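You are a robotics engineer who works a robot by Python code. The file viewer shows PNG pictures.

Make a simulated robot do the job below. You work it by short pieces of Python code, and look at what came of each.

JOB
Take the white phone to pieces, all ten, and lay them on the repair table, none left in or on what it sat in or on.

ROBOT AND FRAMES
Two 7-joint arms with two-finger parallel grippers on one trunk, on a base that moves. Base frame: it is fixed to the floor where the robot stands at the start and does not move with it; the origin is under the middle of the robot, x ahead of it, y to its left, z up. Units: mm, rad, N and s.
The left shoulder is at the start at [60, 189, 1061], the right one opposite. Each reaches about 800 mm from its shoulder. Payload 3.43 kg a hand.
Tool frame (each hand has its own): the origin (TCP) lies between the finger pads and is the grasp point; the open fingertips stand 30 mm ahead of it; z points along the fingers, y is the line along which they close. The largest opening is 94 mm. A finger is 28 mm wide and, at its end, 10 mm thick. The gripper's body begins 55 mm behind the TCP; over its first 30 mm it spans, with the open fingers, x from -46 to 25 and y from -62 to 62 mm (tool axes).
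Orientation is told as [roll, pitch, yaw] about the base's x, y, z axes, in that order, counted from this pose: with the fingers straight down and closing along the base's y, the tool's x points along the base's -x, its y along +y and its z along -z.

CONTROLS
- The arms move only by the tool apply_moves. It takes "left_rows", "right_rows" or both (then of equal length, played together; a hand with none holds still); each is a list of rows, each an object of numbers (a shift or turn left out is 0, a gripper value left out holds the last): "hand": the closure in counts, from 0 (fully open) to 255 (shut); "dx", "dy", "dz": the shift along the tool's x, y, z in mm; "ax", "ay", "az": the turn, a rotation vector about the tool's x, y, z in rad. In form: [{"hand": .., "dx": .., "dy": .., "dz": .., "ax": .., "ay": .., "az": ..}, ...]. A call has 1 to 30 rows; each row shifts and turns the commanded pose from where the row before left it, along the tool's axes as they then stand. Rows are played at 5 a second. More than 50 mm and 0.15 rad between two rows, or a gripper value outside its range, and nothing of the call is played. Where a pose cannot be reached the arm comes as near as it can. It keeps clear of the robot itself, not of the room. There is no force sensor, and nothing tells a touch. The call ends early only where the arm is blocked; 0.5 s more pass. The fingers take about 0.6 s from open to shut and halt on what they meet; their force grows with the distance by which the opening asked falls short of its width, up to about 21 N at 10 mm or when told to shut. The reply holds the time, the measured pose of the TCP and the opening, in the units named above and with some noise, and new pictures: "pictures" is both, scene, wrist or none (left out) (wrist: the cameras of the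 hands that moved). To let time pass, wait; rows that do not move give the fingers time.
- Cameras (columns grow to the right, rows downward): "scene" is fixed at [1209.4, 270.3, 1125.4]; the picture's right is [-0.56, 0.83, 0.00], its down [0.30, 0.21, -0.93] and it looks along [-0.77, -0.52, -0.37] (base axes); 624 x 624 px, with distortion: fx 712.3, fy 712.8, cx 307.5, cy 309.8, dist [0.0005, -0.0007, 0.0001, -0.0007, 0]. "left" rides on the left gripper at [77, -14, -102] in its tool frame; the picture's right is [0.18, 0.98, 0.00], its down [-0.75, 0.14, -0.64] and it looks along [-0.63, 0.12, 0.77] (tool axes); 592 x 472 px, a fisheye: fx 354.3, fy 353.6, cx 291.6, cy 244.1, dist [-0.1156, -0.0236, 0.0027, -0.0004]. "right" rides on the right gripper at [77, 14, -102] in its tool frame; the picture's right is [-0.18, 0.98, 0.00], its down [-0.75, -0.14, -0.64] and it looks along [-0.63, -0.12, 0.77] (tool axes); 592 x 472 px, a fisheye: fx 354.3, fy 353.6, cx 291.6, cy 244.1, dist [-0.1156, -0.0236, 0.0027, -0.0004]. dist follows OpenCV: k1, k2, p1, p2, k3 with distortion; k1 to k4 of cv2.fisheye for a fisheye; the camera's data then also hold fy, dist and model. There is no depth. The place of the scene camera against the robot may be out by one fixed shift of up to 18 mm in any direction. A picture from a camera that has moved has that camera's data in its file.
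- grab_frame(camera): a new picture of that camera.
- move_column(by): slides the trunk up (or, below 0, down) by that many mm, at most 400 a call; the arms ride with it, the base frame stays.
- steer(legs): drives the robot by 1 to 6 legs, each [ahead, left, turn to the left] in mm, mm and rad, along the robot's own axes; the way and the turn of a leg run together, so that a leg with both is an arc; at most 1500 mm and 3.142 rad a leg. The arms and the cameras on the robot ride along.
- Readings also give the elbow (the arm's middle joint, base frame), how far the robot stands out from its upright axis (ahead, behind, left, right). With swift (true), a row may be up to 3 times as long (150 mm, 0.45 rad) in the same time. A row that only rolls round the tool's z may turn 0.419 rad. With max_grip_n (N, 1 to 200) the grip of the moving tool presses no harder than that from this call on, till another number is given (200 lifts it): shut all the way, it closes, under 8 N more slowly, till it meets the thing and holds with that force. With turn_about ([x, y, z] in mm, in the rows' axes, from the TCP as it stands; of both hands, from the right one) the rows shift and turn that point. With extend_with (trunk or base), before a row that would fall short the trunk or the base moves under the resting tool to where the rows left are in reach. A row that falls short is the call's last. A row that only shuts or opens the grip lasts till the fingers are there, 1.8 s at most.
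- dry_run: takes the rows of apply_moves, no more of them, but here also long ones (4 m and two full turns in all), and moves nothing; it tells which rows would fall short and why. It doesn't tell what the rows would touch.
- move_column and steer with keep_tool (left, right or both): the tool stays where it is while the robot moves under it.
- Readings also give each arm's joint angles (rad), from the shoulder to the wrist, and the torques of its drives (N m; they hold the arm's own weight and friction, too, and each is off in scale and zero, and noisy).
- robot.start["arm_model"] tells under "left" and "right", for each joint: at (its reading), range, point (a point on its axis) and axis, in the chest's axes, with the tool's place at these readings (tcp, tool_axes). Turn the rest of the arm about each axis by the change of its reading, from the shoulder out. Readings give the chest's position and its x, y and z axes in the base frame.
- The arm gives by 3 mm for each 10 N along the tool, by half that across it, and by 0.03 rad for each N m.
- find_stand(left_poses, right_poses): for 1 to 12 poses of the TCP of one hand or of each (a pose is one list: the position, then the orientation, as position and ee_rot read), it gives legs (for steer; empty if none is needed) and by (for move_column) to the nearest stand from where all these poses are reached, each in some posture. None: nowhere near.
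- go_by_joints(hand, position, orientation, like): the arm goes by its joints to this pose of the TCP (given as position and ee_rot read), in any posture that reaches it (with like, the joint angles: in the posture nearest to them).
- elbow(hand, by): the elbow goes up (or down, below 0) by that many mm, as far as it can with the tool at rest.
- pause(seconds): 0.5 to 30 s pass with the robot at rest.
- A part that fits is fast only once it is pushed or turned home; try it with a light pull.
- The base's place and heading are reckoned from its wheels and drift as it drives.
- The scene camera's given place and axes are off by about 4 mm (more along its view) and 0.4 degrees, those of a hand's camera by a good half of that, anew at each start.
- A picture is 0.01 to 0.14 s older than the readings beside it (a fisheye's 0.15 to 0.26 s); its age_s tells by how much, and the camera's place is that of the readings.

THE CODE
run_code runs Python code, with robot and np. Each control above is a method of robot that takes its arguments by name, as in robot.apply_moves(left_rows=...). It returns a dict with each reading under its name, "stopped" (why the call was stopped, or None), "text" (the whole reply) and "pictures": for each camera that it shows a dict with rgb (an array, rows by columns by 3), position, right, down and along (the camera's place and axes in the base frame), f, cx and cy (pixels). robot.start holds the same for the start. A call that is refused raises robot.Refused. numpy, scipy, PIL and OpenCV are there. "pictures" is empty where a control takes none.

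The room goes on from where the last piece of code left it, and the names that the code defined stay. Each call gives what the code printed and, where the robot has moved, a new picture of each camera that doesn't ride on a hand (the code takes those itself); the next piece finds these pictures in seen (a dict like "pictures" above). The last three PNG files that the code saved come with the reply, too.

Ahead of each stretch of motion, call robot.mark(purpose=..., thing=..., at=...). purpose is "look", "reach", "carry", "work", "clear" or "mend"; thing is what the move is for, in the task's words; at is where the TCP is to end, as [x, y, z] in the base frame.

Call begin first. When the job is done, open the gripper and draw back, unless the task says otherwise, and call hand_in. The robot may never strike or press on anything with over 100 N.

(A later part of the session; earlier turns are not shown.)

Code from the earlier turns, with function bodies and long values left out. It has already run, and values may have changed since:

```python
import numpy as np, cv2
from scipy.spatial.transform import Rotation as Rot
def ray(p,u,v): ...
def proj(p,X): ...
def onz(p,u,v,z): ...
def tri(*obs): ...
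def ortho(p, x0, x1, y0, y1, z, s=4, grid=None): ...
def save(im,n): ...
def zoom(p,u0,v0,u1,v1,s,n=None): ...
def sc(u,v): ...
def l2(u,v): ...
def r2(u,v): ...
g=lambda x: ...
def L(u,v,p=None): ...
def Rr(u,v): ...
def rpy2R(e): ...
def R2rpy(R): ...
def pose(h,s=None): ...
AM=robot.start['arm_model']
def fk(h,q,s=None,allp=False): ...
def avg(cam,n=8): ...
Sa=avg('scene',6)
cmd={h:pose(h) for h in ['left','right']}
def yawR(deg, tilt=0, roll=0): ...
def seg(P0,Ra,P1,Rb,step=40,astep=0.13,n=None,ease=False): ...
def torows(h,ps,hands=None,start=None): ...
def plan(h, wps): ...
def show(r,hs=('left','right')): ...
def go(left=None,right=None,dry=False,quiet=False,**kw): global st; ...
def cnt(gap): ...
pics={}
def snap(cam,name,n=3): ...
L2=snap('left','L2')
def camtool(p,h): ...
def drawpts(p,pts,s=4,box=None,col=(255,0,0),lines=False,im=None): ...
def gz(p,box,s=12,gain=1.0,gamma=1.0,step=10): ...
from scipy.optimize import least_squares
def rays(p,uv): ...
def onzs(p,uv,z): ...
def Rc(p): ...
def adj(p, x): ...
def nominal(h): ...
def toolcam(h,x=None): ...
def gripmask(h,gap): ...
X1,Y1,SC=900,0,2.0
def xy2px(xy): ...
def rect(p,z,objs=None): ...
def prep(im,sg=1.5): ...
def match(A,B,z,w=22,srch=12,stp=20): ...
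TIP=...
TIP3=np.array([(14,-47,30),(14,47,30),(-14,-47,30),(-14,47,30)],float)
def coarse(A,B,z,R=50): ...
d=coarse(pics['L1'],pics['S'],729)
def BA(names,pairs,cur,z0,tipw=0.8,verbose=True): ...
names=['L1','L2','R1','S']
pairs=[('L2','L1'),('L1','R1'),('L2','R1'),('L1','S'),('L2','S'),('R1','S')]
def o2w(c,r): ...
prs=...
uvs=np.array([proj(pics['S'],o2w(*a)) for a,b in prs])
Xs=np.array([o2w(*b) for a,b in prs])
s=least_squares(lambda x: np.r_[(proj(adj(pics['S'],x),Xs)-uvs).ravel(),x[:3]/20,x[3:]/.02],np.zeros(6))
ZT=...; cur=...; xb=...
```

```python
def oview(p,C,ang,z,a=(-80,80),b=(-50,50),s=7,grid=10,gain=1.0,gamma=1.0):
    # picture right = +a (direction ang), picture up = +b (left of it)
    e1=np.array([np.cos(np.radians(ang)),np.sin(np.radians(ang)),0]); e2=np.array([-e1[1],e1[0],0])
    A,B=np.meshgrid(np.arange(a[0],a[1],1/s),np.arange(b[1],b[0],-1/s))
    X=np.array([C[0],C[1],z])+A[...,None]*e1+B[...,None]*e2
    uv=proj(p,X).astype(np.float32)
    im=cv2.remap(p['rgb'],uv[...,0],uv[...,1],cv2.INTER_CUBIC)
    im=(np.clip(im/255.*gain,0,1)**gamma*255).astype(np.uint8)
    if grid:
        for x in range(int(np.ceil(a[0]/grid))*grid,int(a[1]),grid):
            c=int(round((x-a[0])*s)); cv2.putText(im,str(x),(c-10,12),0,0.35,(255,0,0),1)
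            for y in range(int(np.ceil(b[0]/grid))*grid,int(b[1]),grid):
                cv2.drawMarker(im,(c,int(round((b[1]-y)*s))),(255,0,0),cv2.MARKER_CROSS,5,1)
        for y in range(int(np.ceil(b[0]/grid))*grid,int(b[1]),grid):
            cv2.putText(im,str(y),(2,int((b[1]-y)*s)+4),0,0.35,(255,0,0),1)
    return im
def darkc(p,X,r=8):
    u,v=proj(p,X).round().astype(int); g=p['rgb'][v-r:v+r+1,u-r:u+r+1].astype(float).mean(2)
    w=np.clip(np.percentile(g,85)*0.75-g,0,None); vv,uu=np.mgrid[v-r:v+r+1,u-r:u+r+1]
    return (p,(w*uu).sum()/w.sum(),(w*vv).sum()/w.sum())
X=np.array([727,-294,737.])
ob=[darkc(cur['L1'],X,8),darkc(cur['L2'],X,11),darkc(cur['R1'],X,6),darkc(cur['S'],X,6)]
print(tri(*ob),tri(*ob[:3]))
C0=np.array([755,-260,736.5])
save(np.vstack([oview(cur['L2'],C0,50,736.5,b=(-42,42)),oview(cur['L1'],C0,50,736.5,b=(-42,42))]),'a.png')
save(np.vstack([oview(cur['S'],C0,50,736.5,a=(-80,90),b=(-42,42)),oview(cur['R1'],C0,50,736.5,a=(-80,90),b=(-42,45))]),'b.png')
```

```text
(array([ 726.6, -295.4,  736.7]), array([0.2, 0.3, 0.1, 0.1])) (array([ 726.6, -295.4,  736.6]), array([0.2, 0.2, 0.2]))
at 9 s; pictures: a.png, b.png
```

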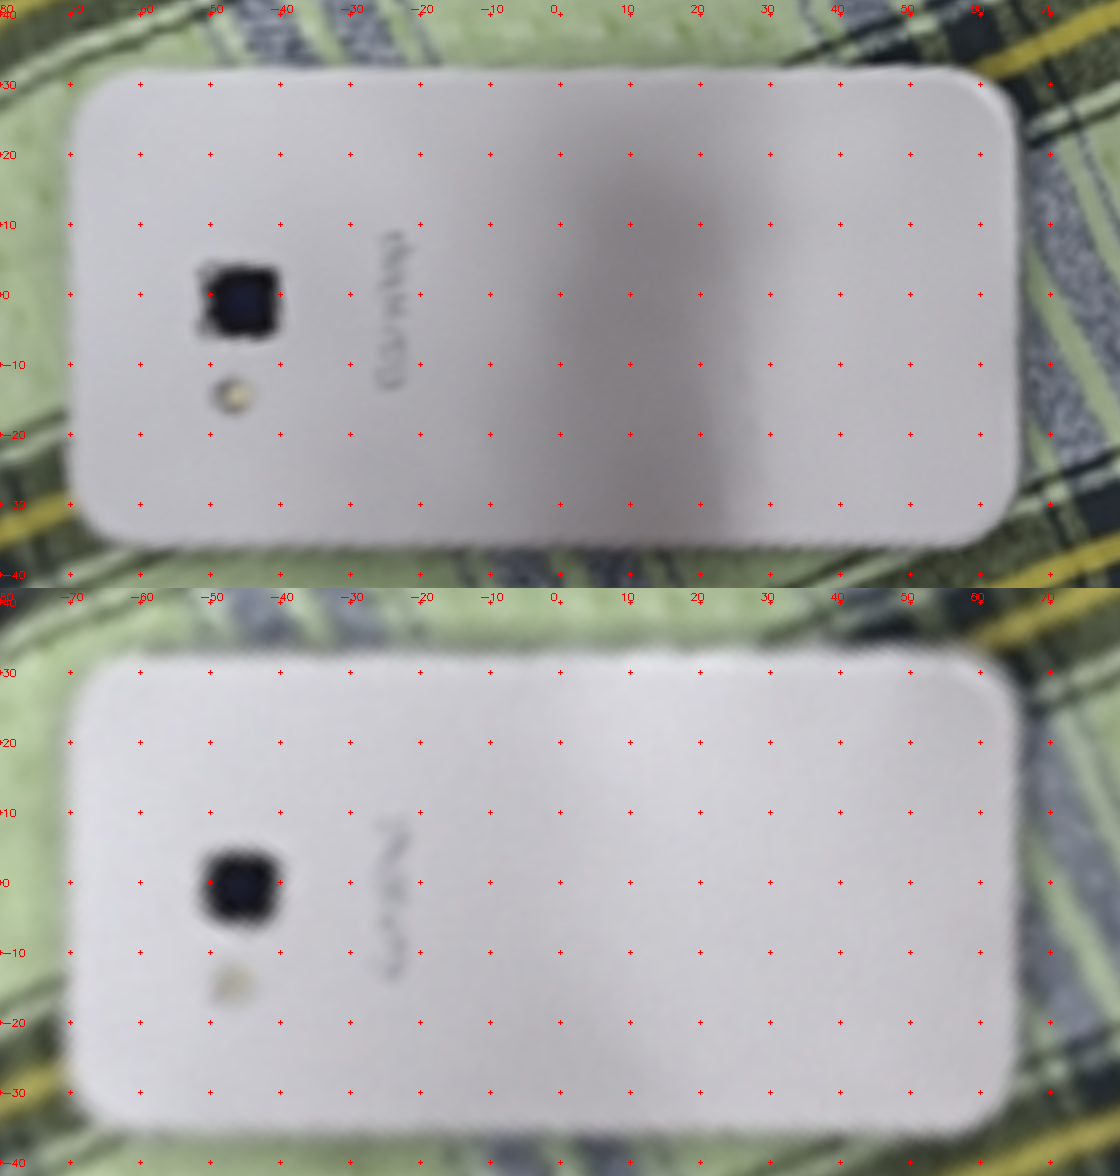

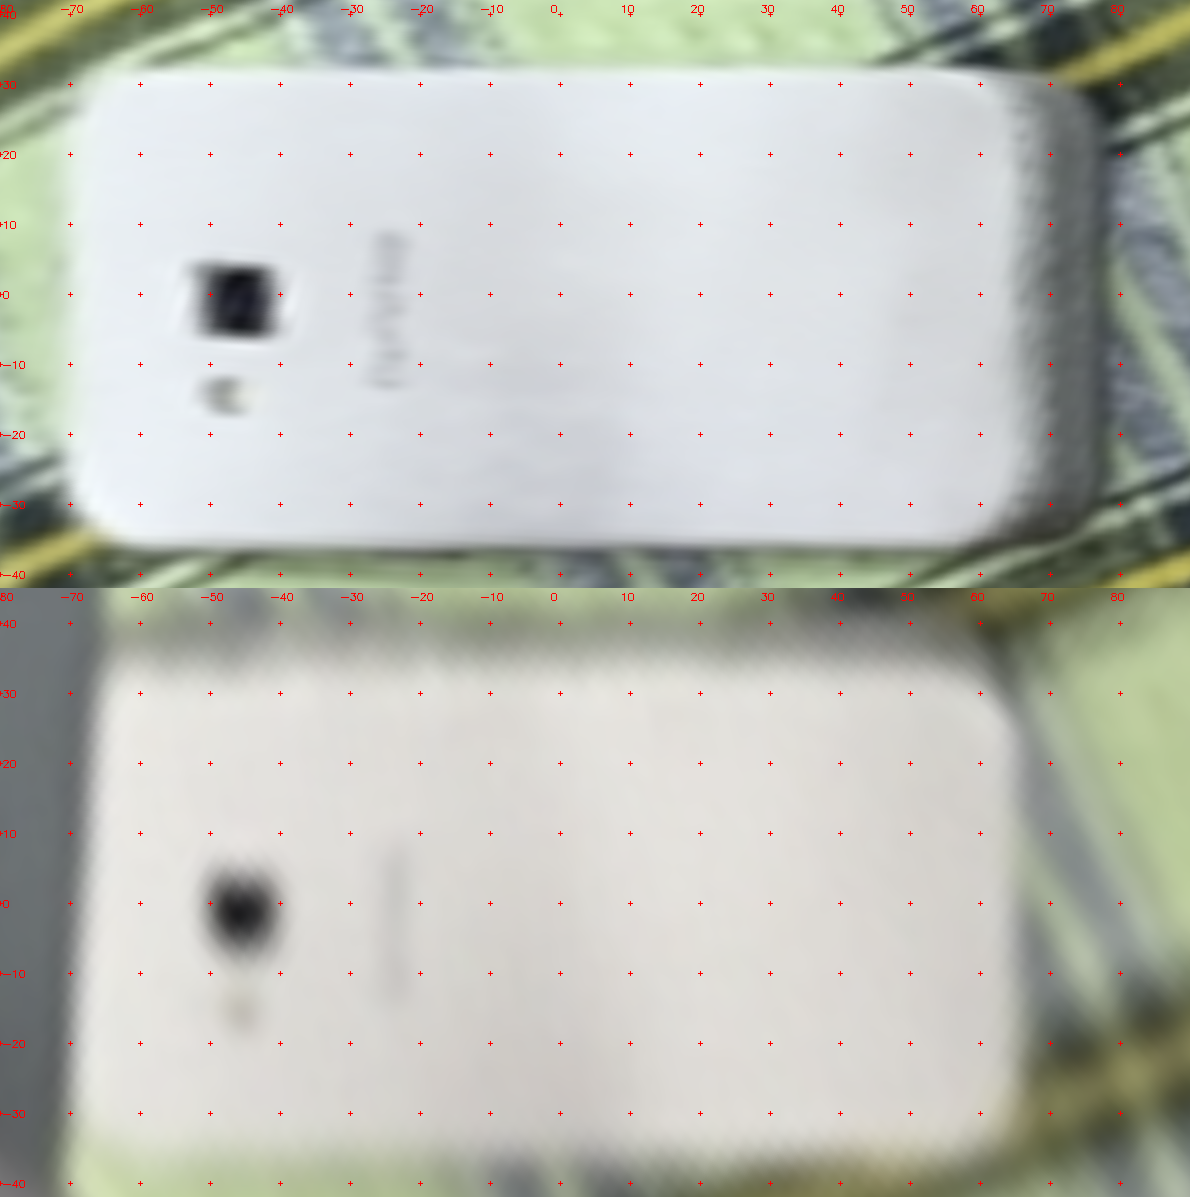

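```python
def toolof(p,h,mount):
    tc=toolcam(h,mount); Rt=Rc(p)@Rc(tc).T; return p['position']-Rt@tc['position'],Rt
MOUNT={'left':xb[:6].copy(),'right':xb[6:12].copy()}
P,Rt=toolof(cur['L2'],'left',MOUNT['left']); print(P.round(2),R2rpy(Rt).round(4),cmd['left'][0])
print(proj(cur['S'],np.array([(13.5,47.4,30),(13.5,-47.4,30)])@Rt.T+P))
PH=np.array([754.7,-263.0,736.7])
off=cmd['left'][0]-P
tgt=PH+[0,0,30+7]+off*[1,1,0.5]
robot.mark(purpose='reach',thing='back cover of the white phone',at=(PH+[0,0,28]).tolist())
go(left=[dict(P=tgt,hand=cnt(78),ease=True,step=25)])
L3=snap('left','L3'); L3['h']='left'; L3['mask']=gripmask('left',78)
S3=avg('scene',4)
zoom(L3,0,0,592,472,2,'left.png');
save(gz(S3,(70,390,200,490),9,1.1,0.8),'c.png')
```

```text
[ 773.01 -232.43  847.18] [ 2.4000e-03  4.0000e-04 -2.2669e+00] [ 775.09756634 -231.18844449  849.        ]
[[ 85.57824185 389.12111191]
 [186.50179599 375.79528991]]
t 10.7 stopped None {"left joints allow a turn about the tool's z of": [2.443, -3.491]}
left [ 756.5 -262.1  775.2] [0.0, 0.004, -2.265] gap 77.9 err [-0.3 -0.3  0.6] [ 0.     0.004 -0.004] q [-0.339, 0.89, 0.332, 1.306, 0.0, 0.616, -0.489] tq [0.11, -15.68, -9.58, -2.9, 0.04, -0.08, 0.05]
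at 11 s; pictures: scene, left.png, c.png
```

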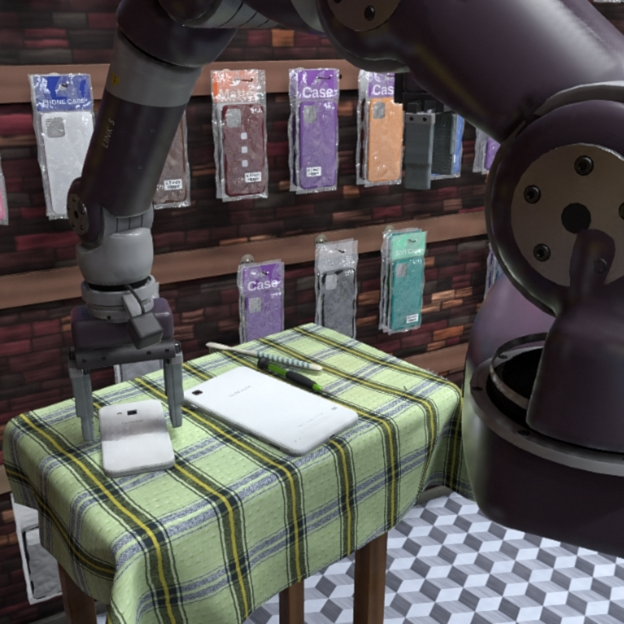

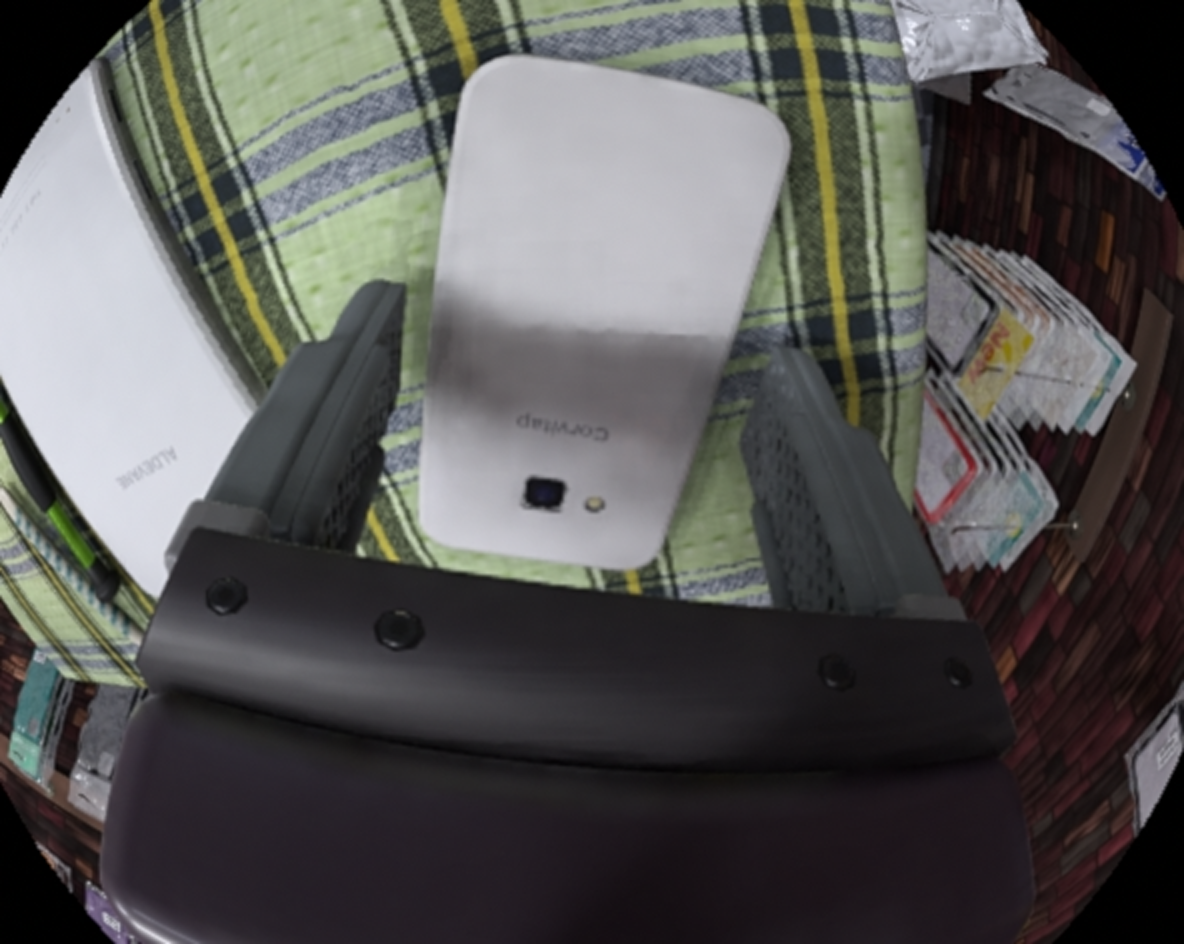

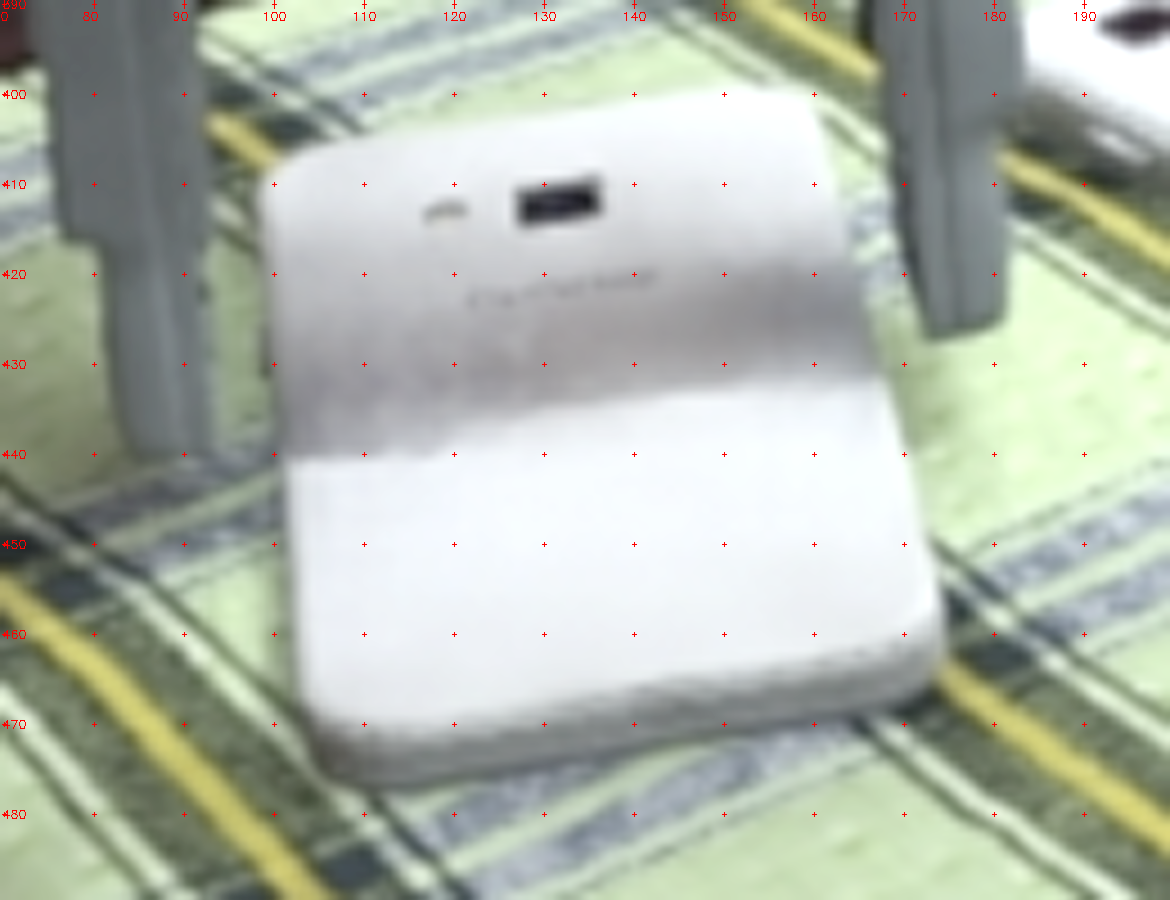

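```python
names.append('L3'); pairs+=[('L3','L2'),('L3','L1'),('L3','S')]
cur['L3']=adj(L3,MOUNT['left'])
for it in range(2):
    cur,xb=BA(names,pairs,cur,ZT,verbose=it>0); ZT=xb[12]
MOUNT={'left':xb[:6].copy(),'right':xb[6:12].copy()}
P,Rt=toolof(cur['L3'],'left',MOUNT['left']); print(P.round(2),R2rpy(Rt).round(4),cmd['left'][0])
T=np.array([(13.5,39.4,30),(13.5,-39.4,30)])@Rt.T+P
print(T.round(2),proj(cur['S'],T),proj(cur['L3'],T))
save(np.hstack([gz(L3,(170,130,220,230),9,1.3,0.7),gz(L3,(360,165,410,265),9,1.3,0.7)]),'a.png')
X=np.array([727,-294,737.])
print(tri(darkc(cur['L1'],X,8),darkc(cur['L2'],X,11),darkc(cur['R1'],X,6),darkc(cur['S'],X,6),darkc(cur['L3'],X,16)))
save(oview(cur['L3'],PH,50,736.5,b=(-42,42),s=8),'b.png')
```

```text
z 726.27 +- 1.24 tip [-0.57  0.38 -0.14]
mount L [-0.35  1.24  2.71] [-0.0038  0.0001  0.0013] [0.29 0.49 1.21]  R [1.93 1.15 5.19] [-0.0004  0.0022 -0.004 ]
L1 [1.23 0.73 0.11] [-0.     -0.0009 -0.0002]
L2 [-0.73 -0.35  0.96] [-0.0011  0.0015  0.0005]
R1 [-0.21 -0.21 -0.04] [ 0.0003 -0.     -0.0007]
S [-20.39  -5.71   9.59] [0.0081 0.0259 0.0104]
L3 [-0.31  0.57 -0.41] [-0.0003 -0.0004 -0.0004]
L2 L1 39 0.04; L1 R1 83 0.06; L2 R1 27 0.08; L1 S 79 0.06; L2 S 40 0.06; R1 S 87 0.1; L3 L2 14 0.03; L3 L1 15 0.04; L3 S 16 0.07; 
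[ 757.54 -262.06  775.72] [-1.3000e-03  4.4000e-03 -2.2663e+00] [ 756.78660537 -261.7624967   774.60781107]
[[ 796.49 -276.82  745.73]
 [ 735.99 -226.33  745.83]] [[ 94.17168022 436.8352389 ]
 [171.99702474 424.8282347 ]] [[386.74440971 171.94638627]
 [202.8376237  141.41592379]]
(array([ 726.8, -295.9,  735.6]), array([0.2, 0.2, 0.1, 0.2, 0.2]))
at 11 s; pictures: a.png, b.png
```

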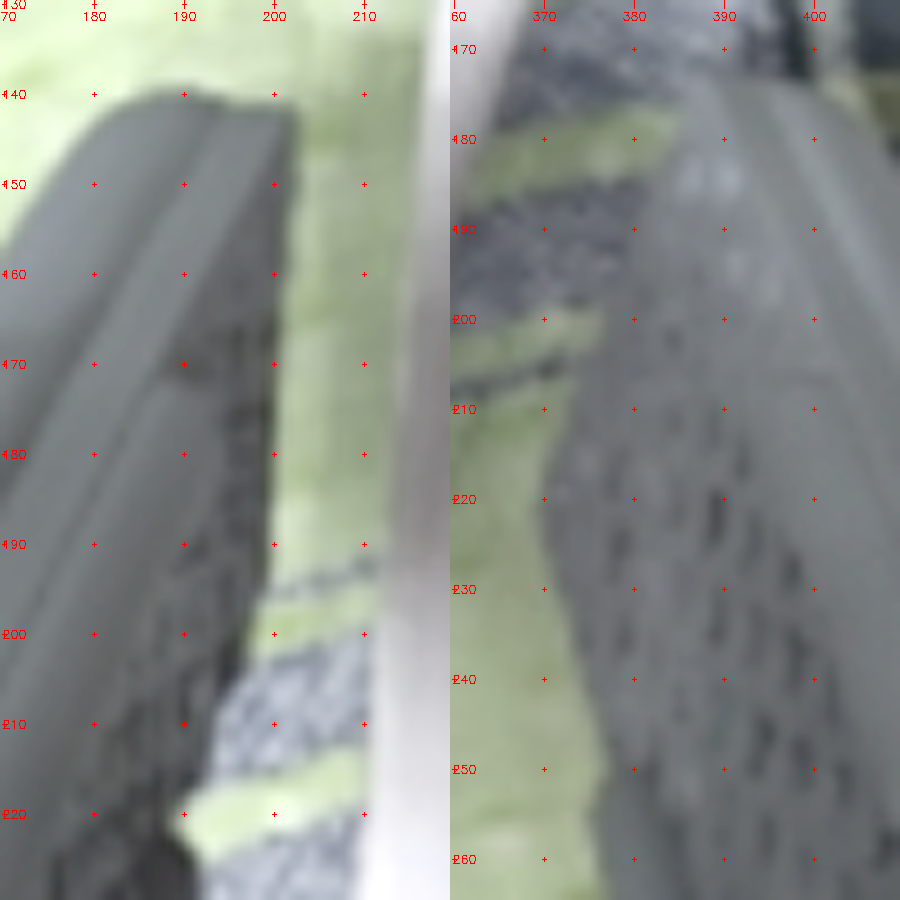

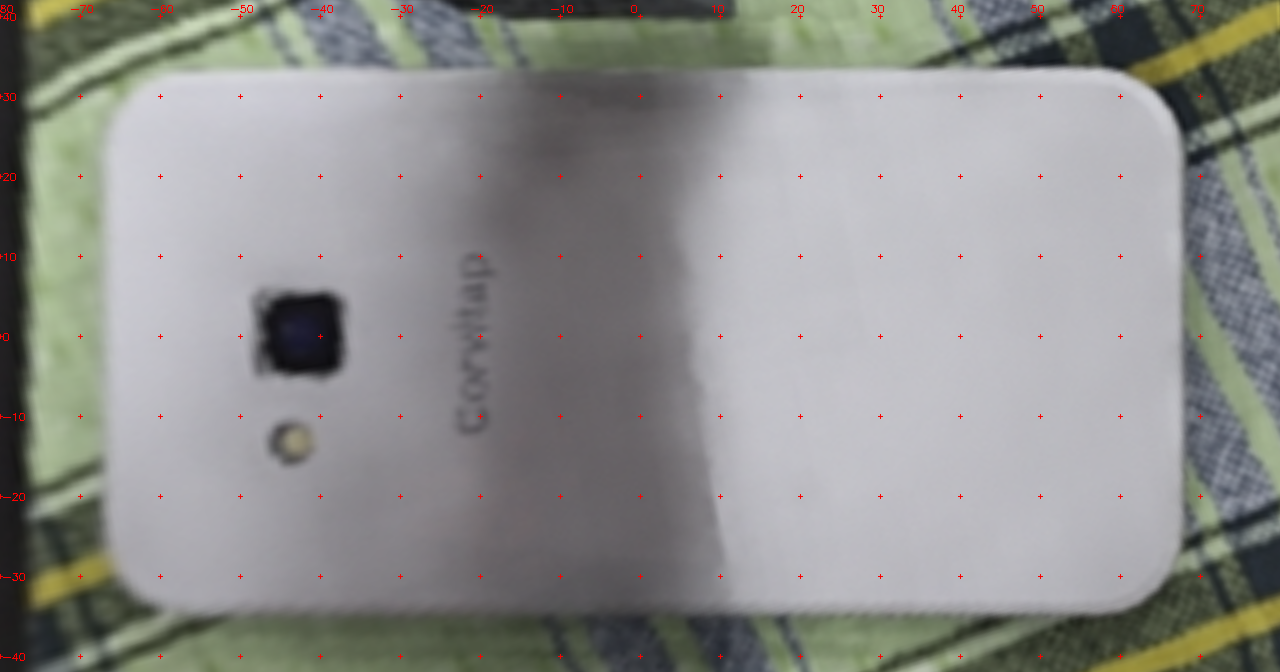

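```python
L3b=snap('left','L3b'); L3b['h']='left'; L3b['mask']=gripmask('left',78)
print(L3b['position'],L3['position'],L3b['std'],L3['std'],L2['std'],S3['std'])
print(np.abs(L3b['rgb'].astype(float)-L3['rgb']).mean())
r=robot.pause(seconds=0.5); st=r; show(r,['left'])
L3c=snap('left','L3c'); L3c['h']='left'; L3c['mask']=gripmask('left',78)
print(L3c['position'],np.abs(L3c['rgb'].astype(float)-L3['rgb']).mean())
S3b=avg('scene',4); print(np.abs(S3b['rgb'].astype(float)-S3['rgb']).mean())
for n in ('L2','L3'):
    P,Rt=toolof(cur[n],'left',MOUNT['left']); print(n,P.round(2),pics[n]['position'],cur[n]['position'].round(1),pics[n]['st']['left_position'],fk('left',pics[n]['st']['left_joint angles'],pics[n]['st'])[0].round(1),pics[n]['st']['chest position'])
```

```text
[ 796.3 -194.4  877.4] [ 796.3 -194.4  877.4] 1.2604988165065794 1.2902045886131657 0.702712283183797 0.6111107410010571
2.565701824706062
t 11.2 stopped None {}
left [ 756.5 -261.9  775.3] [0.0, 0.002, -2.265] gap 77.9 err [-0.3 -0.1  0.7] [ 0.     0.002 -0.004] q [-0.339, 0.888, 0.333, 1.307, 0.002, 0.614, -0.49] tq [0.39, -15.86, -9.52, -2.78, 0.04, -0.04, 0.09]
[ 796.3 -194.1  877.4] 6.050950049625897
0.8667765861275477
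L2 [ 773.43 -232.55  846.72] [ 812.6 -164.4  949.7] [ 810.2 -166.5  947.5] [772.8, -232.3, 849.7] [ 773.6 -230.7  851.6] [657.8, 230.9, 1061.5]
L3 [ 757.54 -262.06  775.72] [ 796.3 -194.4  877.4] [ 794.3 -196.6  876.8] [756.5, -262.1, 775.2] [ 757.3 -260.9  776.9] [657.7, 230.5, 1061.5]
at 11 s; pictures: scene
```

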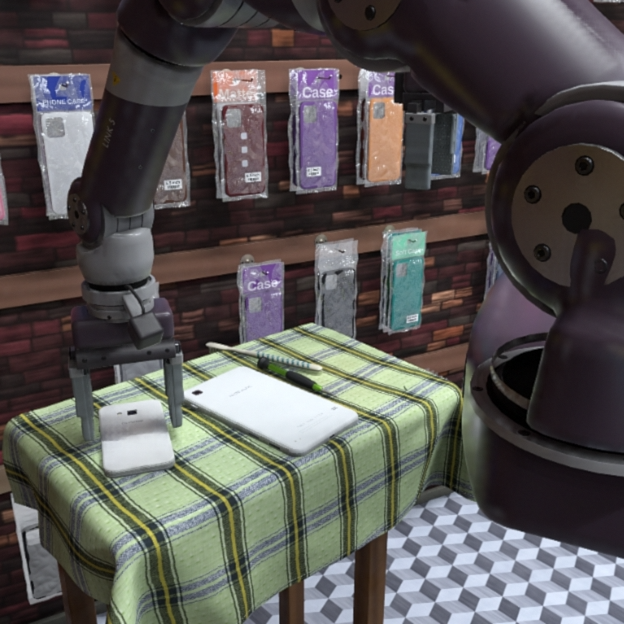

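```python
R2=snap('right','R2'); R2['h']='right'; R2['mask']=gripmask('right',94)
import inspect
SIG={'L2':2.5,'L1':1.2,'R1':1.2}
def BA(names,pairs,cur,z0,tipw=0.8,verbose=True,stips=()):
    M={pr:match(cur[pr[0]],cur[pr[1]],z0,stp=14 if pr[0] not in('L1','R1','R2') else 20) for pr in pairs}; M={k:v for k,v in M.items() if len(v)>=4}
    idx={n:16+6*i for i,n in enumerate(names)}
    def cams(x):
        out={}
        for n in names:
            p=pics[n]; q=adj(p,x[idx[n]:idx[n]+6])
            if p['h']!='scene': q=adj(q,x[0:6] if p['h']=='left' else x[6:12])
            out[n]=q
        return out
    def f(x):
        c=cams(x); r=[]
        for (a,b),m in M.items():
            e=(proj(c[b],onzs(c[a],m[:,:2],x[12]))-m[:,2:]).ravel()/0.25
            r.append(np.sign(e)*np.sqrt(2*(np.sqrt(1+e*e)-1)))
        for h,o in(('left',0),('right',6)):
            r.append(x[o:o+6]/np.array([1.5,1.5,2.5,.003,.003,.003]))
            T=TIP3+np.c_[np.sign(TIP3[:,0])*x[13],np.sign(TIP3[:,1])*x[14],np.full(4,x[15])]
            r.append((proj(toolcam(h,x[o:o+6]),T)-TIP[h]).ravel()/tipw)
        for n,T,uv in stips:
            h=pics[n]['h']; P,Rt=toolof(c[n],h,x[0:6] if h=='left' else x[6:12])
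            T=T+np.c_[np.sign(T[:,0])*x[13],np.sign(T[:,1])*x[14],np.full(len(T),x[15])]
            r.append((proj(c['S'],T@Rt.T+P)-uv).ravel()/0.5)
        r.append(x[13:16]/np.array([.5,.7,.5]))
        for n in names:
            r.append(x[idx[n]:idx[n]+6]/(np.array([20,20,20,.03,.03,.03]) if pics[n]['h']=='scene' else SIG.get(n,1)*np.array([.7,.7,.7,.0015,.0015,.0015])))
        return np.concatenate(r)
    x0=np.zeros(16+6*len(names)); x0[12]=z0
    sc_=np.ones_like(x0)
    for o in [0,6]+list(idx.values()): sc_[o+3:o+6]=0.003
    s=least_squares(f,x0,x_scale=sc_); x=s.x; cov=np.linalg.inv(s.jac.T@s.jac); sd=np.sqrt(np.diag(cov))
    c=cams(x)
    if verbose:
        print('z',x[12].round(2),'+-',sd[12].round(2),'tip',x[13:16].round(2))
        print('mount L',x[:3].round(2),x[3:6].round(4),sd[:3].round(2),' R',x[6:9].round(2),x[9:12].round(4))
        for n in names: print(n,x[idx[n]:idx[n]+3].round(2),x[idx[n]+3:idx[n]+6].round(4))
        for (a,b),m in M.items(): print(a,b,len(m),np.median(np.abs(proj(c[b],onzs(c[a],m[:,:2],x[12]))-m[:,2:])).round(2),end='; ')
        print()
    return c,x
names=['L1','L2','R1','R2','S','L3c']; pairs=[('L2','L1'),('L1','R1'),('L1','R2'),('L2','R2'),('L1','S'),('L2','S'),('R1','S'),('R2','S'),('L3c','L2'),('L3c','L1'),('L3c','S')]
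cur['L3c']=adj(L3c,MOUNT['left']); cur['R2']=adj(R2,MOUNT['right'])
STIPS=[('L3c',np.array([(14,39,30),(14,-39,30.)]),np.array([(93,440.3),(172.3,427.4)]))]
for it in range(2):
    cur,xb=BA(names,pairs,cur,ZT,verbose=it>0,stips=STIPS if it else ()); ZT=xb[12]
    MOUNT={'left':xb[:6].copy(),'right':xb[6:12].copy()}
    P,Rt=toolof(cur['L3c'],'left',MOUNT['left']); print(ZT,P.round(2),R2rpy(Rt).round(4),cmd['left'][0])
    T=np.array([(13.5,39.4,30),(13.5,-39.4,30)])@Rt.T+P
    print(T.round(2),proj(cur['S'],T),proj(cur['L3c'],T))
print(tri(darkc(cur['L1'],X,8),darkc(cur['L2'],X,11),darkc(cur['R1'],X,6),darkc(cur['S'],X,6),darkc(cur['L3c'],X,16)))
save(oview(cur['L3c'],PH,50,ZT+9,b=(-42,42),s=8),'b.png')
```

```text
728.2619131541991 [ 756.72 -261.74  774.8 ] [-2.0000e-04  2.9000e-03 -2.2663e+00] [ 756.78660537 -261.7624967   774.60781107]
[[ 795.67 -276.55  744.83]
 [ 735.17 -226.06  744.85]] [[ 94.41423735 438.7902404 ]
 [172.47111979 426.76976599]] [[386.96255268 172.03650726]
 [202.67319002 141.42807827]]
z 729.74 +- 0.83 tip [-0.43  0.93  0.06]
mount L [-0.28  1.51  1.25] [-0.003  -0.0012  0.0007] [0.29 0.4  0.74]  R [1.85 1.46 3.7 ] [ 0.0004  0.003  -0.0037]
L1 [2.02 0.89 0.36] [-0.0001 -0.0011 -0.0001]
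L2 [-1.72 -0.16  0.19] [-0.0032  0.0025  0.001 ]
R1 [ 1.3   0.22 -0.09] [-0.0001 -0.0005 -0.0008]
R2 [-0.76  0.04 -0.02] [0.0004 0.0008 0.0001]
S [-20.51  -7.72  11.68] [0.0083 0.0268 0.0102]
L3c [-1.32  0.2   0.63] [-0.0005 -0.0002 -0.0006]
L2 L1 79 0.04; L1 R1 82 0.06; L1 R2 85 0.06; L2 R2 58 0.05; L1 S 83 0.05; L2 S 86 0.05; R1 S 86 0.08; R2 S 85 0.08; L3c L2 28 0.02; L3c L1 30 0.04; L3c S 32 0.05; 
729.7429371843091 [ 756.4  -261.77  774.83] [-8.0000e-04  2.7000e-03 -2.2663e+00] [ 756.78660537 -261.7624967   774.60781107]
[[ 795.33 -276.57  744.83]
 [ 734.83 -226.08  744.89]] [[ 94.15111706 439.67881403]
 [172.10233862 427.60964086]] [[386.22354102 172.32424768]
 [204.06939506 142.00051214]]
(array([ 726.8, -294. ,  739. ]), array([0.2, 0.2, 0.2, 0.2, 0.2]))
at 11 s; pictures: b.png
```

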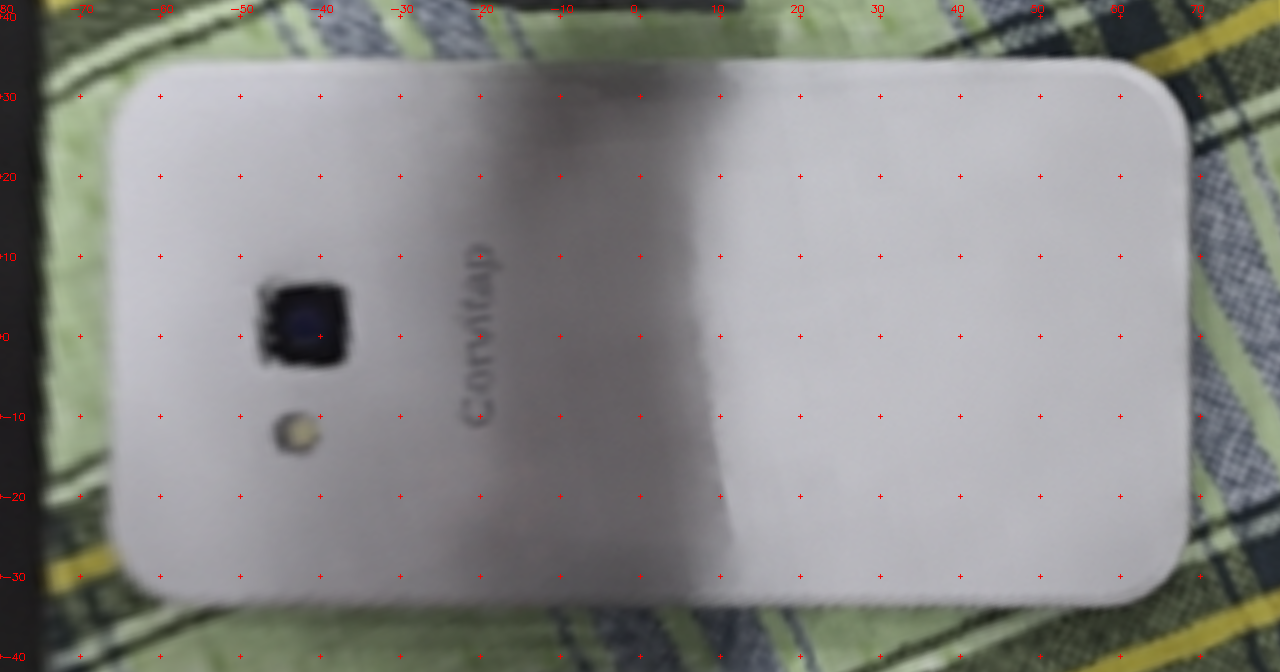

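```python
ANG=50.0
e1=np.array([np.cos(np.radians(ANG)),np.sin(np.radians(ANG)),0]); e2=np.array([-e1[1],e1[0],0]); ez=np.array([0,0,1.])
PH=np.array([755.0,-261.7,739.0])
def settle(t=0.5):
    global st
    st=robot.pause(seconds=t); return st
def hsnap(h,name,wait=True):
    if wait: settle()
    p=snap(h,name); p['h']=h; p['mask']=gripmask(h,st[h+'_finger_gap']); cur[name]=adj(p,MOUNT[h]); return cur[name]
def ssnap(name=None):
    p=dict(cur['S']); p['rgb']=avg('scene',3)['rgb']
    if name: cur[name]=p
    return p
G=cmd['left'][0]+1.1*e2-8.05*ez
robot.mark(purpose='reach',thing='back cover of the white phone',at=G.tolist())
go(left=[dict(P=G,hand=cnt(73),n=2),dict(n=1),dict(hand=255,n=1)],max_grip_n=8)
robot.mark(purpose='work',thing='back cover of the white phone',at=(G+12*ez).tolist())
go(left=[dict(P=G+3*ez,n=2),dict(P=G+12*ez,n=2)])
p=hsnap('left','L4'); zoom(p,0,0,592,472,2,'left.png')
S4=ssnap('S4'); save(gz(S4,(70,380,200,490),9,1.1,0.8),'c.png'); show(st,['left'])
```

```text
t 12.7 stopped None {"left joints allow a turn about the tool's z of": [2.443, -3.491]}
left [ 757.4 -261.4  767.5] [0.0, -0.004, -2.266] gap 68.7 err [ 1.5 -0.3  0.9] [-0.    -0.004 -0.003] q [-0.34, 0.904, 0.339, 1.3, 0.0, 0.593, -0.487] tq [0.49, -15.41, -10.03, -3.17, -0.03, -0.1, 0.1]
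t 13.9 stopped None {"left joints allow a turn about the tool's z of": [2.443, -3.491]}
left [ 755.4 -263.1  780.4] [0.001, -0.004, -2.266] gap 68.7 err [-0.5 -2.   1.8] [-0.001 -0.004 -0.003] q [-0.344, 0.874, 0.333, 1.314, -0.002, 0.613, -0.483] tq [0.44, -15.53, -10.26, -3.76, 0.07, 0.06, 0.06]
t 14.4 stopped None {}
left [ 755.5 -263.2  780.1] [0.001, -0.004, -2.266] gap 68.7 err [-0.4 -2.1  1.5] [-0.001 -0.004 -0.003] q [-0.342, 0.874, 0.333, 1.314, -0.002, 0.613, -0.483] tq [0.13, -15.92, -9.95, -3.38, 0.03, -0.04, 0.14]
at 14 s; pictures: scene, left.png, c.png
```

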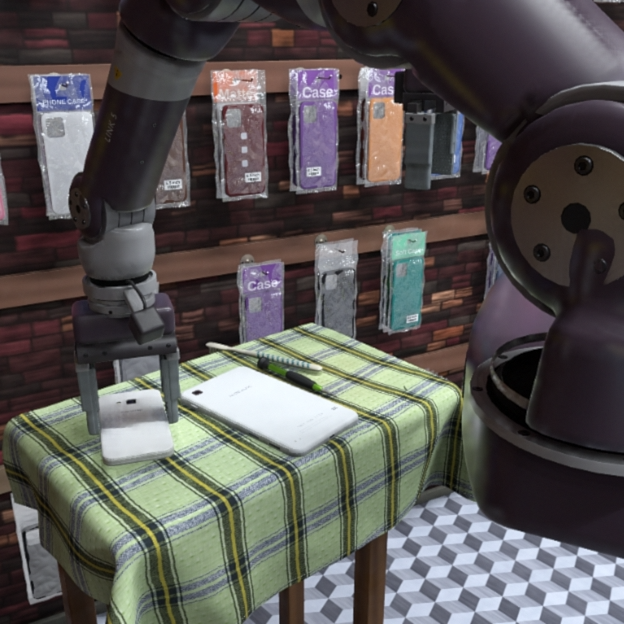

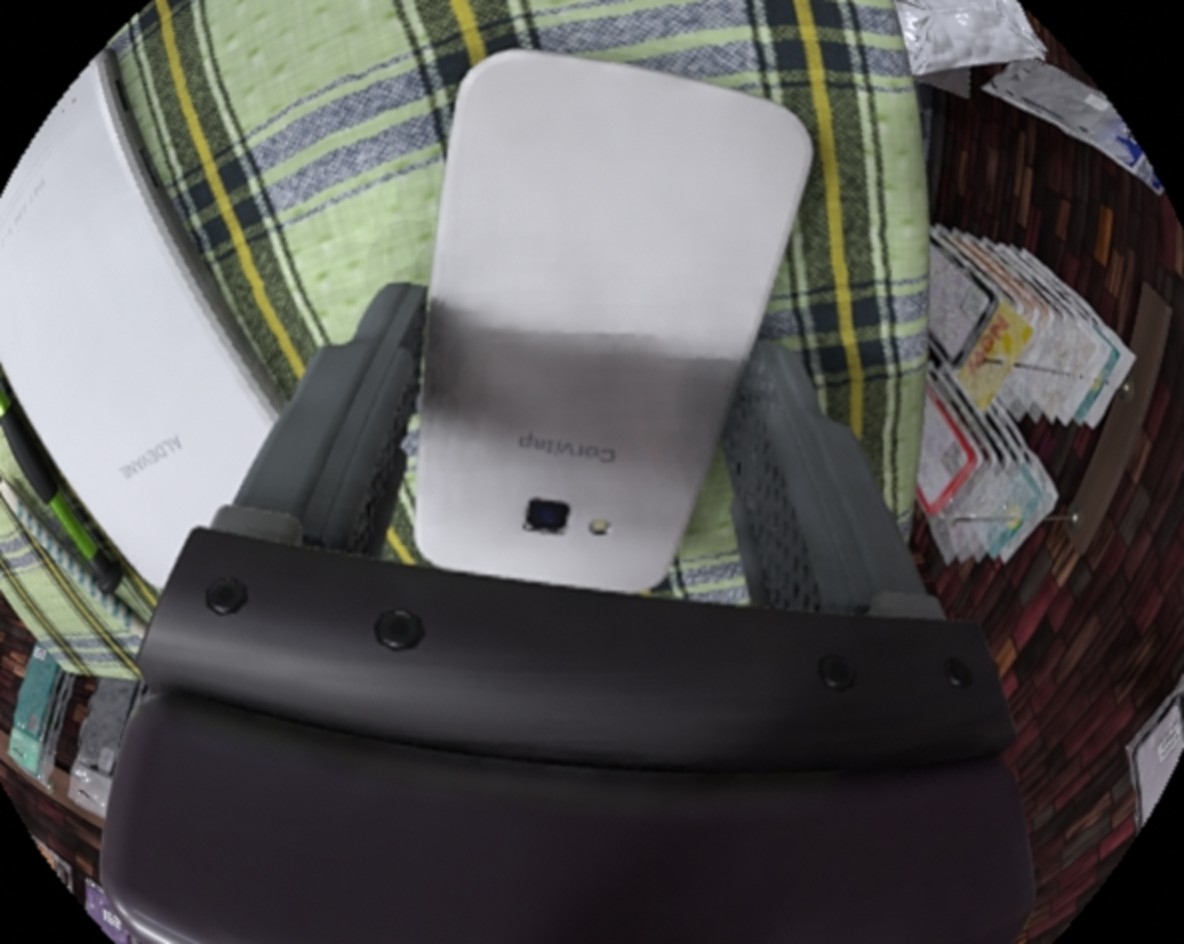

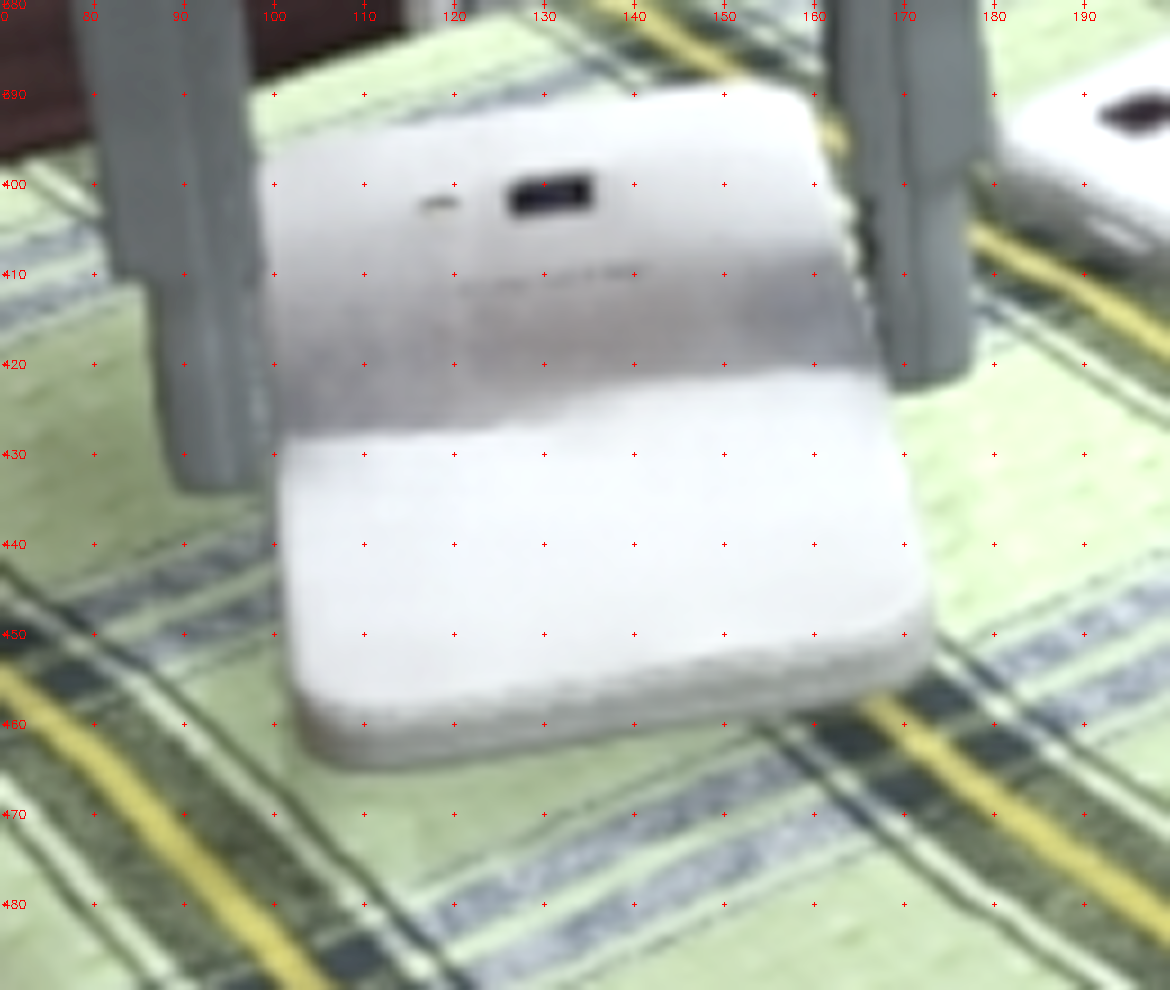

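```python
def locate(p,h,refs=('L1','L2','S','R2'),objs=None,ret=False):
    q=p
    for it in range(2):
        Xs=[];uv=[]
        for n in refs:
            m=match(q,cur[n],ZT,stp=14)
            if len(m): Xs.append(onzs(cur[n],m[:,2:],ZT)); uv.append(m[:,:2])
        if not Xs: print('no match'); return p
        Xs=np.concatenate(Xs); uv=np.concatenate(uv)
        def f(x):
            e=(proj(adj(p,x),Xs)-uv).ravel()/0.3
            return np.r_[np.sign(e)*np.sqrt(2*(np.sqrt(1+e*e)-1)),x[:3]/1.5,x[3:]/0.003]
        s=least_squares(f,np.zeros(6),x_scale=[1,1,1,.003,.003,.003]); q=adj(p,s.x)
    P,Rt=toolof(q,h,MOUNT[h])
    print('located',len(uv),'res',np.median(np.abs(proj(q,Xs)-uv)).round(2),'corr',s.x[:3].round(1),'TCP',P.round(2),'-cmd',(P-cmd[h][0]).round(2),Rot.from_matrix(Rt@cmd[h][1].T).as_rotvec().round(4))
    return q
cur['L4']=locate(cur['L4'],'left')
print(tri(darkc(cur['L4'],X+[0,0,14],16),darkc(S4,X+[0,0,14],6)))
def profile(p,C,a,zs,bs=np.arange(-22,22,0.25),rgbf=None):
    Bm,Z=np.meshgrid(bs,zs); Xp=np.array([C[0],C[1],0])+a*e1+Bm[...,None]*e2+Z[...,None]*ez
    uv=proj(p,Xp).reshape(-1,2)
    # bin true pixel centres by their height on the end face
    u0,v0=uv.min(0).astype(int); u1,v1=uv.max(0).astype(int)+1
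    vv,uu=np.mgrid[v0:v1,u0:u1]; d=rays(p,np.c_[uu.ravel(),vv.ravel()])
    O=np.array([C[0],C[1],0])+a*e1; t=((O-p['position'])@e1)/(d@e1); W=p['position']+d*t[:,None]
    b=(W-O)@e2; z=W[:,2]; g=p['rgb'][vv.ravel(),uu.ravel()].astype(float); k=(b>bs[0])&(b<bs[-1])
    return np.array([(np.exp(-((z[k]-zz)/0.15)**2)[:,None]*g[k]).sum(0)/np.exp(-((z[k]-zz)/0.15)**2).sum() for zz in zs])
zs=np.arange(742,727,-0.33)
pa=profile(cur['S'],PH,67.6,zs); pb=profile(S4,PH,67.6,zs+12.5)
for z,a,b in zip(zs,pa,pb): print(round(z-ZT,1),a.round(),b.round())
```

```text
located 109 res 0.09 corr [-1.   0.2 -1.3] TCP [ 754.52 -262.38  780.32] -cmd [-1.42 -1.33  1.76] [-0.009  -0.0022  0.0023]
(array([ 725.9, -294.9,  752. ]), array([0.1, 0.1]))
12.3 [211. 214. 217.] [213. 219. 221.]
11.9 [210. 214. 216.] [212. 217. 220.]
11.6 [210. 213. 216.] [212. 217. 219.]
11.3 [209. 213. 215.] [210. 216. 217.]
10.9 [208. 211. 213.] [207. 213. 214.]
10.6 [205. 209. 211.] [203. 208. 210.]
10.3 [202. 206. 208.] [195. 201. 202.]
9.9 [198. 202. 204.] [185. 191. 192.]
9.6 [191. 195. 196.] [179. 184. 185.]
9.3 [181. 185. 186.] [174. 179. 179.]
9.0 [172. 177. 177.] [169. 175. 174.]
8.6 [165. 170. 171.] [163. 169. 168.]
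8.3 [159. 164. 165.] [159. 165. 163.]
8.0 [152. 157. 158.] [155. 160. 158.]
7.6 [146. 151. 151.] [150. 156. 153.]
7.3 [138. 143. 143.] [144. 150. 148.]
7.0 [132. 137. 137.] [136. 141. 138.]
6.6 [125. 130. 130.] [129. 135. 131.]
6.3 [115. 120. 120.] [125. 131. 127.]
6.0 [106. 111. 111.] [123. 129. 125.]
5.7 [101. 106. 106.] [122. 128. 124.]
5.3 [ 98. 104. 103.] [122. 127. 124.]
5.0 [ 96. 101. 101.] [121. 127. 123.]
4.7 [ 95. 100. 100.] [122. 129. 125.]
4.3 [ 95. 100. 100.] [126. 132. 128.]
4.0 [ 95. 100. 100.] [126. 133. 128.]
3.7 [ 97. 102. 102.] [123. 129. 124.]
3.3 [ 98. 103. 103.] [117. 124. 118.]
3.0 [ 97. 102. 102.] [112. 119. 112.]
2.7 [93. 98. 98.] [107. 116. 106.]
2.4 [87. 93. 93.] [104. 113. 101.]
2.0 [81. 87. 87.] [103. 113.  99.]
1.7 [78. 84. 84.] [106. 117. 101.]
1.4 [77. 84. 83.] [114. 126. 107.]
1.0 [81. 88. 87.] [118. 131. 110.]
0.7 [88. 96. 94.] [117. 131. 107.]
0.4 [101. 109. 108.] [120. 134. 110.]
0.0 [111. 120. 118.] [129. 144. 118.]
-0.3 [115. 125. 122.] [123. 139. 111.]
-0.6 [119. 129. 127.] [116. 132. 105.]
-0.9 [120. 130. 129.] [126. 142. 113.]
-1.3 [121. 132. 130.] [129. 146. 116.]
-1.6 [125. 136. 134.] [124. 140. 112.]
-1.9 [128. 139. 138.] [118. 134. 108.]
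-2.3 [126. 137. 137.] [129. 146. 118.]
-2.6 [129. 140. 138.] [131. 148. 121.]
at 14 s; pictures: none, as the robot has not moved
```

```python
def ik(h,P,Rt,q0=None,tries=0,seed=0):
    rg=np.array(AM[h]['range']); q0=np.array(st[h+'_joint angles']) if q0 is None else np.array(q0)
    def f(q,qs):
        p,r=fk(h,q); return np.r_[(p-P),200*Rot.from_matrix(r@Rt.T).as_rotvec(),0.05*(q-qs)]
    rs=np.random.RandomState(seed); out=[]
    for t in range(tries+1):
        qs=np.clip(q0,rg[:,0]+1e-3,rg[:,1]-1e-3) if t==0 else rg[:,0]+rs.rand(7)*(rg[:,1]-rg[:,0])
        s=least_squares(f,qs,bounds=(rg[:,0],rg[:,1]),args=(qs,),max_nfev=60); out.append((np.linalg.norm(s.fun[:6]),s.x))
    return out if tries else out[0]
def levelR(deg,pitch=0,up=True):
    # fingers along heading deg, pitched down by pitch; camera up or down
    a=np.radians(deg); p=np.radians(pitch); z=np.array([np.cos(a)*np.cos(p),np.sin(a)*np.cos(p),-np.sin(p)])
    x=np.array([np.cos(a)*np.sin(p),np.sin(a)*np.sin(p),np.cos(p)])*(1 if up else -1)
    return np.array([x,np.cross(z,x),z]).T
for ang in (-30,-10,10,30):
    d=np.array([np.cos(np.radians(ang)),np.sin(np.radians(ang)),0])
    for back in (45,130):
        P=np.array([770,-210,800.])-d*back
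        sols=[(e,q) for e,q in ik('right',P,levelR(ang),tries=10) if e<1]
        seen_=set()
        for e,q in sols:
            k=(q[4]>0,q[5]>0,q[6]>0)
            if k not in seen_: seen_.add(k); print(ang,back,q.round(2),fk('right',q,allp=True)[3].round())
```

```text
-30 45 [-0.18  1.04  0.78  1.59 -0.75 -1.77  2.96] [ 565. -121. 1070.]
-30 130 [ 0.13  1.    0.92  1.65 -1.08 -1.78  2.77] [ 480. -124. 1060.]
-10 45 [-0.01  1.54 -0.22  1.96 -1.26 -1.62  3.  ] [ 525. -171. 1073.]
-10 45 [-0.01  0.84  1.21  0.94 -1.26 -1.53 -3.  ] [ 513.  -93. 1062.]
-10 130 [ 0.26  1.28  0.3   1.73 -1.53 -1.58  2.98] [ 439. -161. 1073.]
-10 130 [ 0.26  0.78  1.34  0.89 -1.53 -1.56 -3.  ] [ 449.  -80. 1063.]
10 45 [ 0.02  1.45  0.04  1.47 -1.63 -1.58 -2.96] [ 514. -170. 1059.]
10 130 [ 0.23  1.48  0.01  1.41 -1.83 -1.63 -2.91] [ 449. -171. 1055.]
30 45 [-0.02  1.67 -0.11  1.03 -1.89 -1.76 -2.62] [ 527. -166. 1013.]
30 130 [ 0.13  1.87 -0.19  0.65 -1.95 -1.94 -2.41] [ 480. -158.  962.]
at 14 s; pictures: none, as the robot has not moved
```

```python
def setang(a):
    global ANG,e1,e2
    ANG=a; e1=np.array([np.cos(np.radians(a)),np.sin(np.radians(a)),0]); e2=np.array([-e1[1],e1[0],0])
setang(18.)
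HC=np.array([765,-225,823.3])
PR=HC-120*e1; PR[2]=805
qt=np.array([0.2,1.2,0.5,0.9,-1.85,-1.7,-2.7]); e,qt=ik('right',PR,levelR(ANG),qt); print(e,qt.round(2))
q0=np.array(st['right_joint angles'])
N=18; way=[]
for i in range(1,N+1):
    t=i/N; s=0.6*t+0.4*(3*t*t-2*t**3)
    sl=s**1.6
    q=q0+(qt-q0)*np.array([s,sl,s,s,s,s,s]); P,Rt=fk('right',q); way.append((P,Rt))
    body=np.array([[x,y,z] for x in(-46,25) for y in(-62,62) for z in(-55,-130)]+[[x,y,30] for x in(-14,14) for y in(-57,57)]+[[100,14,-102]])@Rt.T+P
    print(i,P.round(),body.min(0).round(),body.max(0).round(),fk('right',q,allp=True)[5].round())
```

```text
9.427959644032553e-06 [ 0.18  1.4   0.42  0.77 -1.88 -1.76 -2.62]
1 [ 386. -126. 1009.] [ 325. -180.  972.] [ 469.  -15. 1149.] [ 403. -103. 1212.]
2 [ 370. -166. 1024.] [ 308. -217.  979.] [ 466.  -47. 1171.] [ 403. -115. 1220.]
3 [ 356. -210. 1043.] [ 298. -262.  991.] [ 460.  -87. 1193.] [ 402. -130. 1226.]
4 [ 349. -258. 1065.] [ 298. -317. 1006.] [ 453. -135. 1212.] [ 401. -148. 1230.]
5 [ 350. -307. 1087.] [ 288. -368. 1025.] [ 444. -171. 1225.] [ 401. -169. 1230.]
6 [ 361. -354. 1106.] [ 283. -414. 1042.] [ 433. -211. 1234.] [ 401. -192. 1226.]
7 [ 381. -397. 1119.] [ 292. -451. 1054.] [ 454. -252. 1239.] [ 401. -217. 1216.]
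8 [ 411. -433. 1123.] [ 314. -482. 1059.] [ 480. -284. 1233.] [ 403. -243. 1200.]
9 [ 448. -460. 1115.] [ 348. -497. 1056.] [ 511. -318. 1215.] [ 405. -270. 1177.]
10 [ 489. -475. 1096.] [ 377. -518. 1037.] [ 552. -330. 1189.] [ 408. -294. 1147.]
11 [ 529. -478. 1065.] [ 400. -532. 1009.] [ 594. -328. 1167.] [ 412. -316. 1111.]
12 [ 567. -468. 1026.] [ 428. -530.  975.] [ 629. -324. 1135.] [ 418. -333. 1070.]
13 [ 598. -445.  983.] [ 453. -511.  936.] [ 655. -317. 1095.] [ 424. -346. 1024.]
14 [ 623. -414.  939.] [ 475. -479.  894.] [ 671. -307. 1052.] [ 431. -352.  976.]
15 [ 639. -377.  897.] [ 497. -438.  854.] [ 678. -294. 1009.] [ 438. -352.  928.]
16 [ 648. -337.  860.] [ 511. -406.  817.] [ 682. -275.  970.] [ 445. -346.  883.]
17 [ 652. -297.  829.] [ 509. -384.  785.] [ 693. -235.  934.] [ 451. -337.  841.]
18 [ 651. -262.  805.] [ 508. -361.  759.] [ 697. -199.  905.] [ 456. -325.  805.]
at 14 s; pictures: none, as the robot has not moved
```

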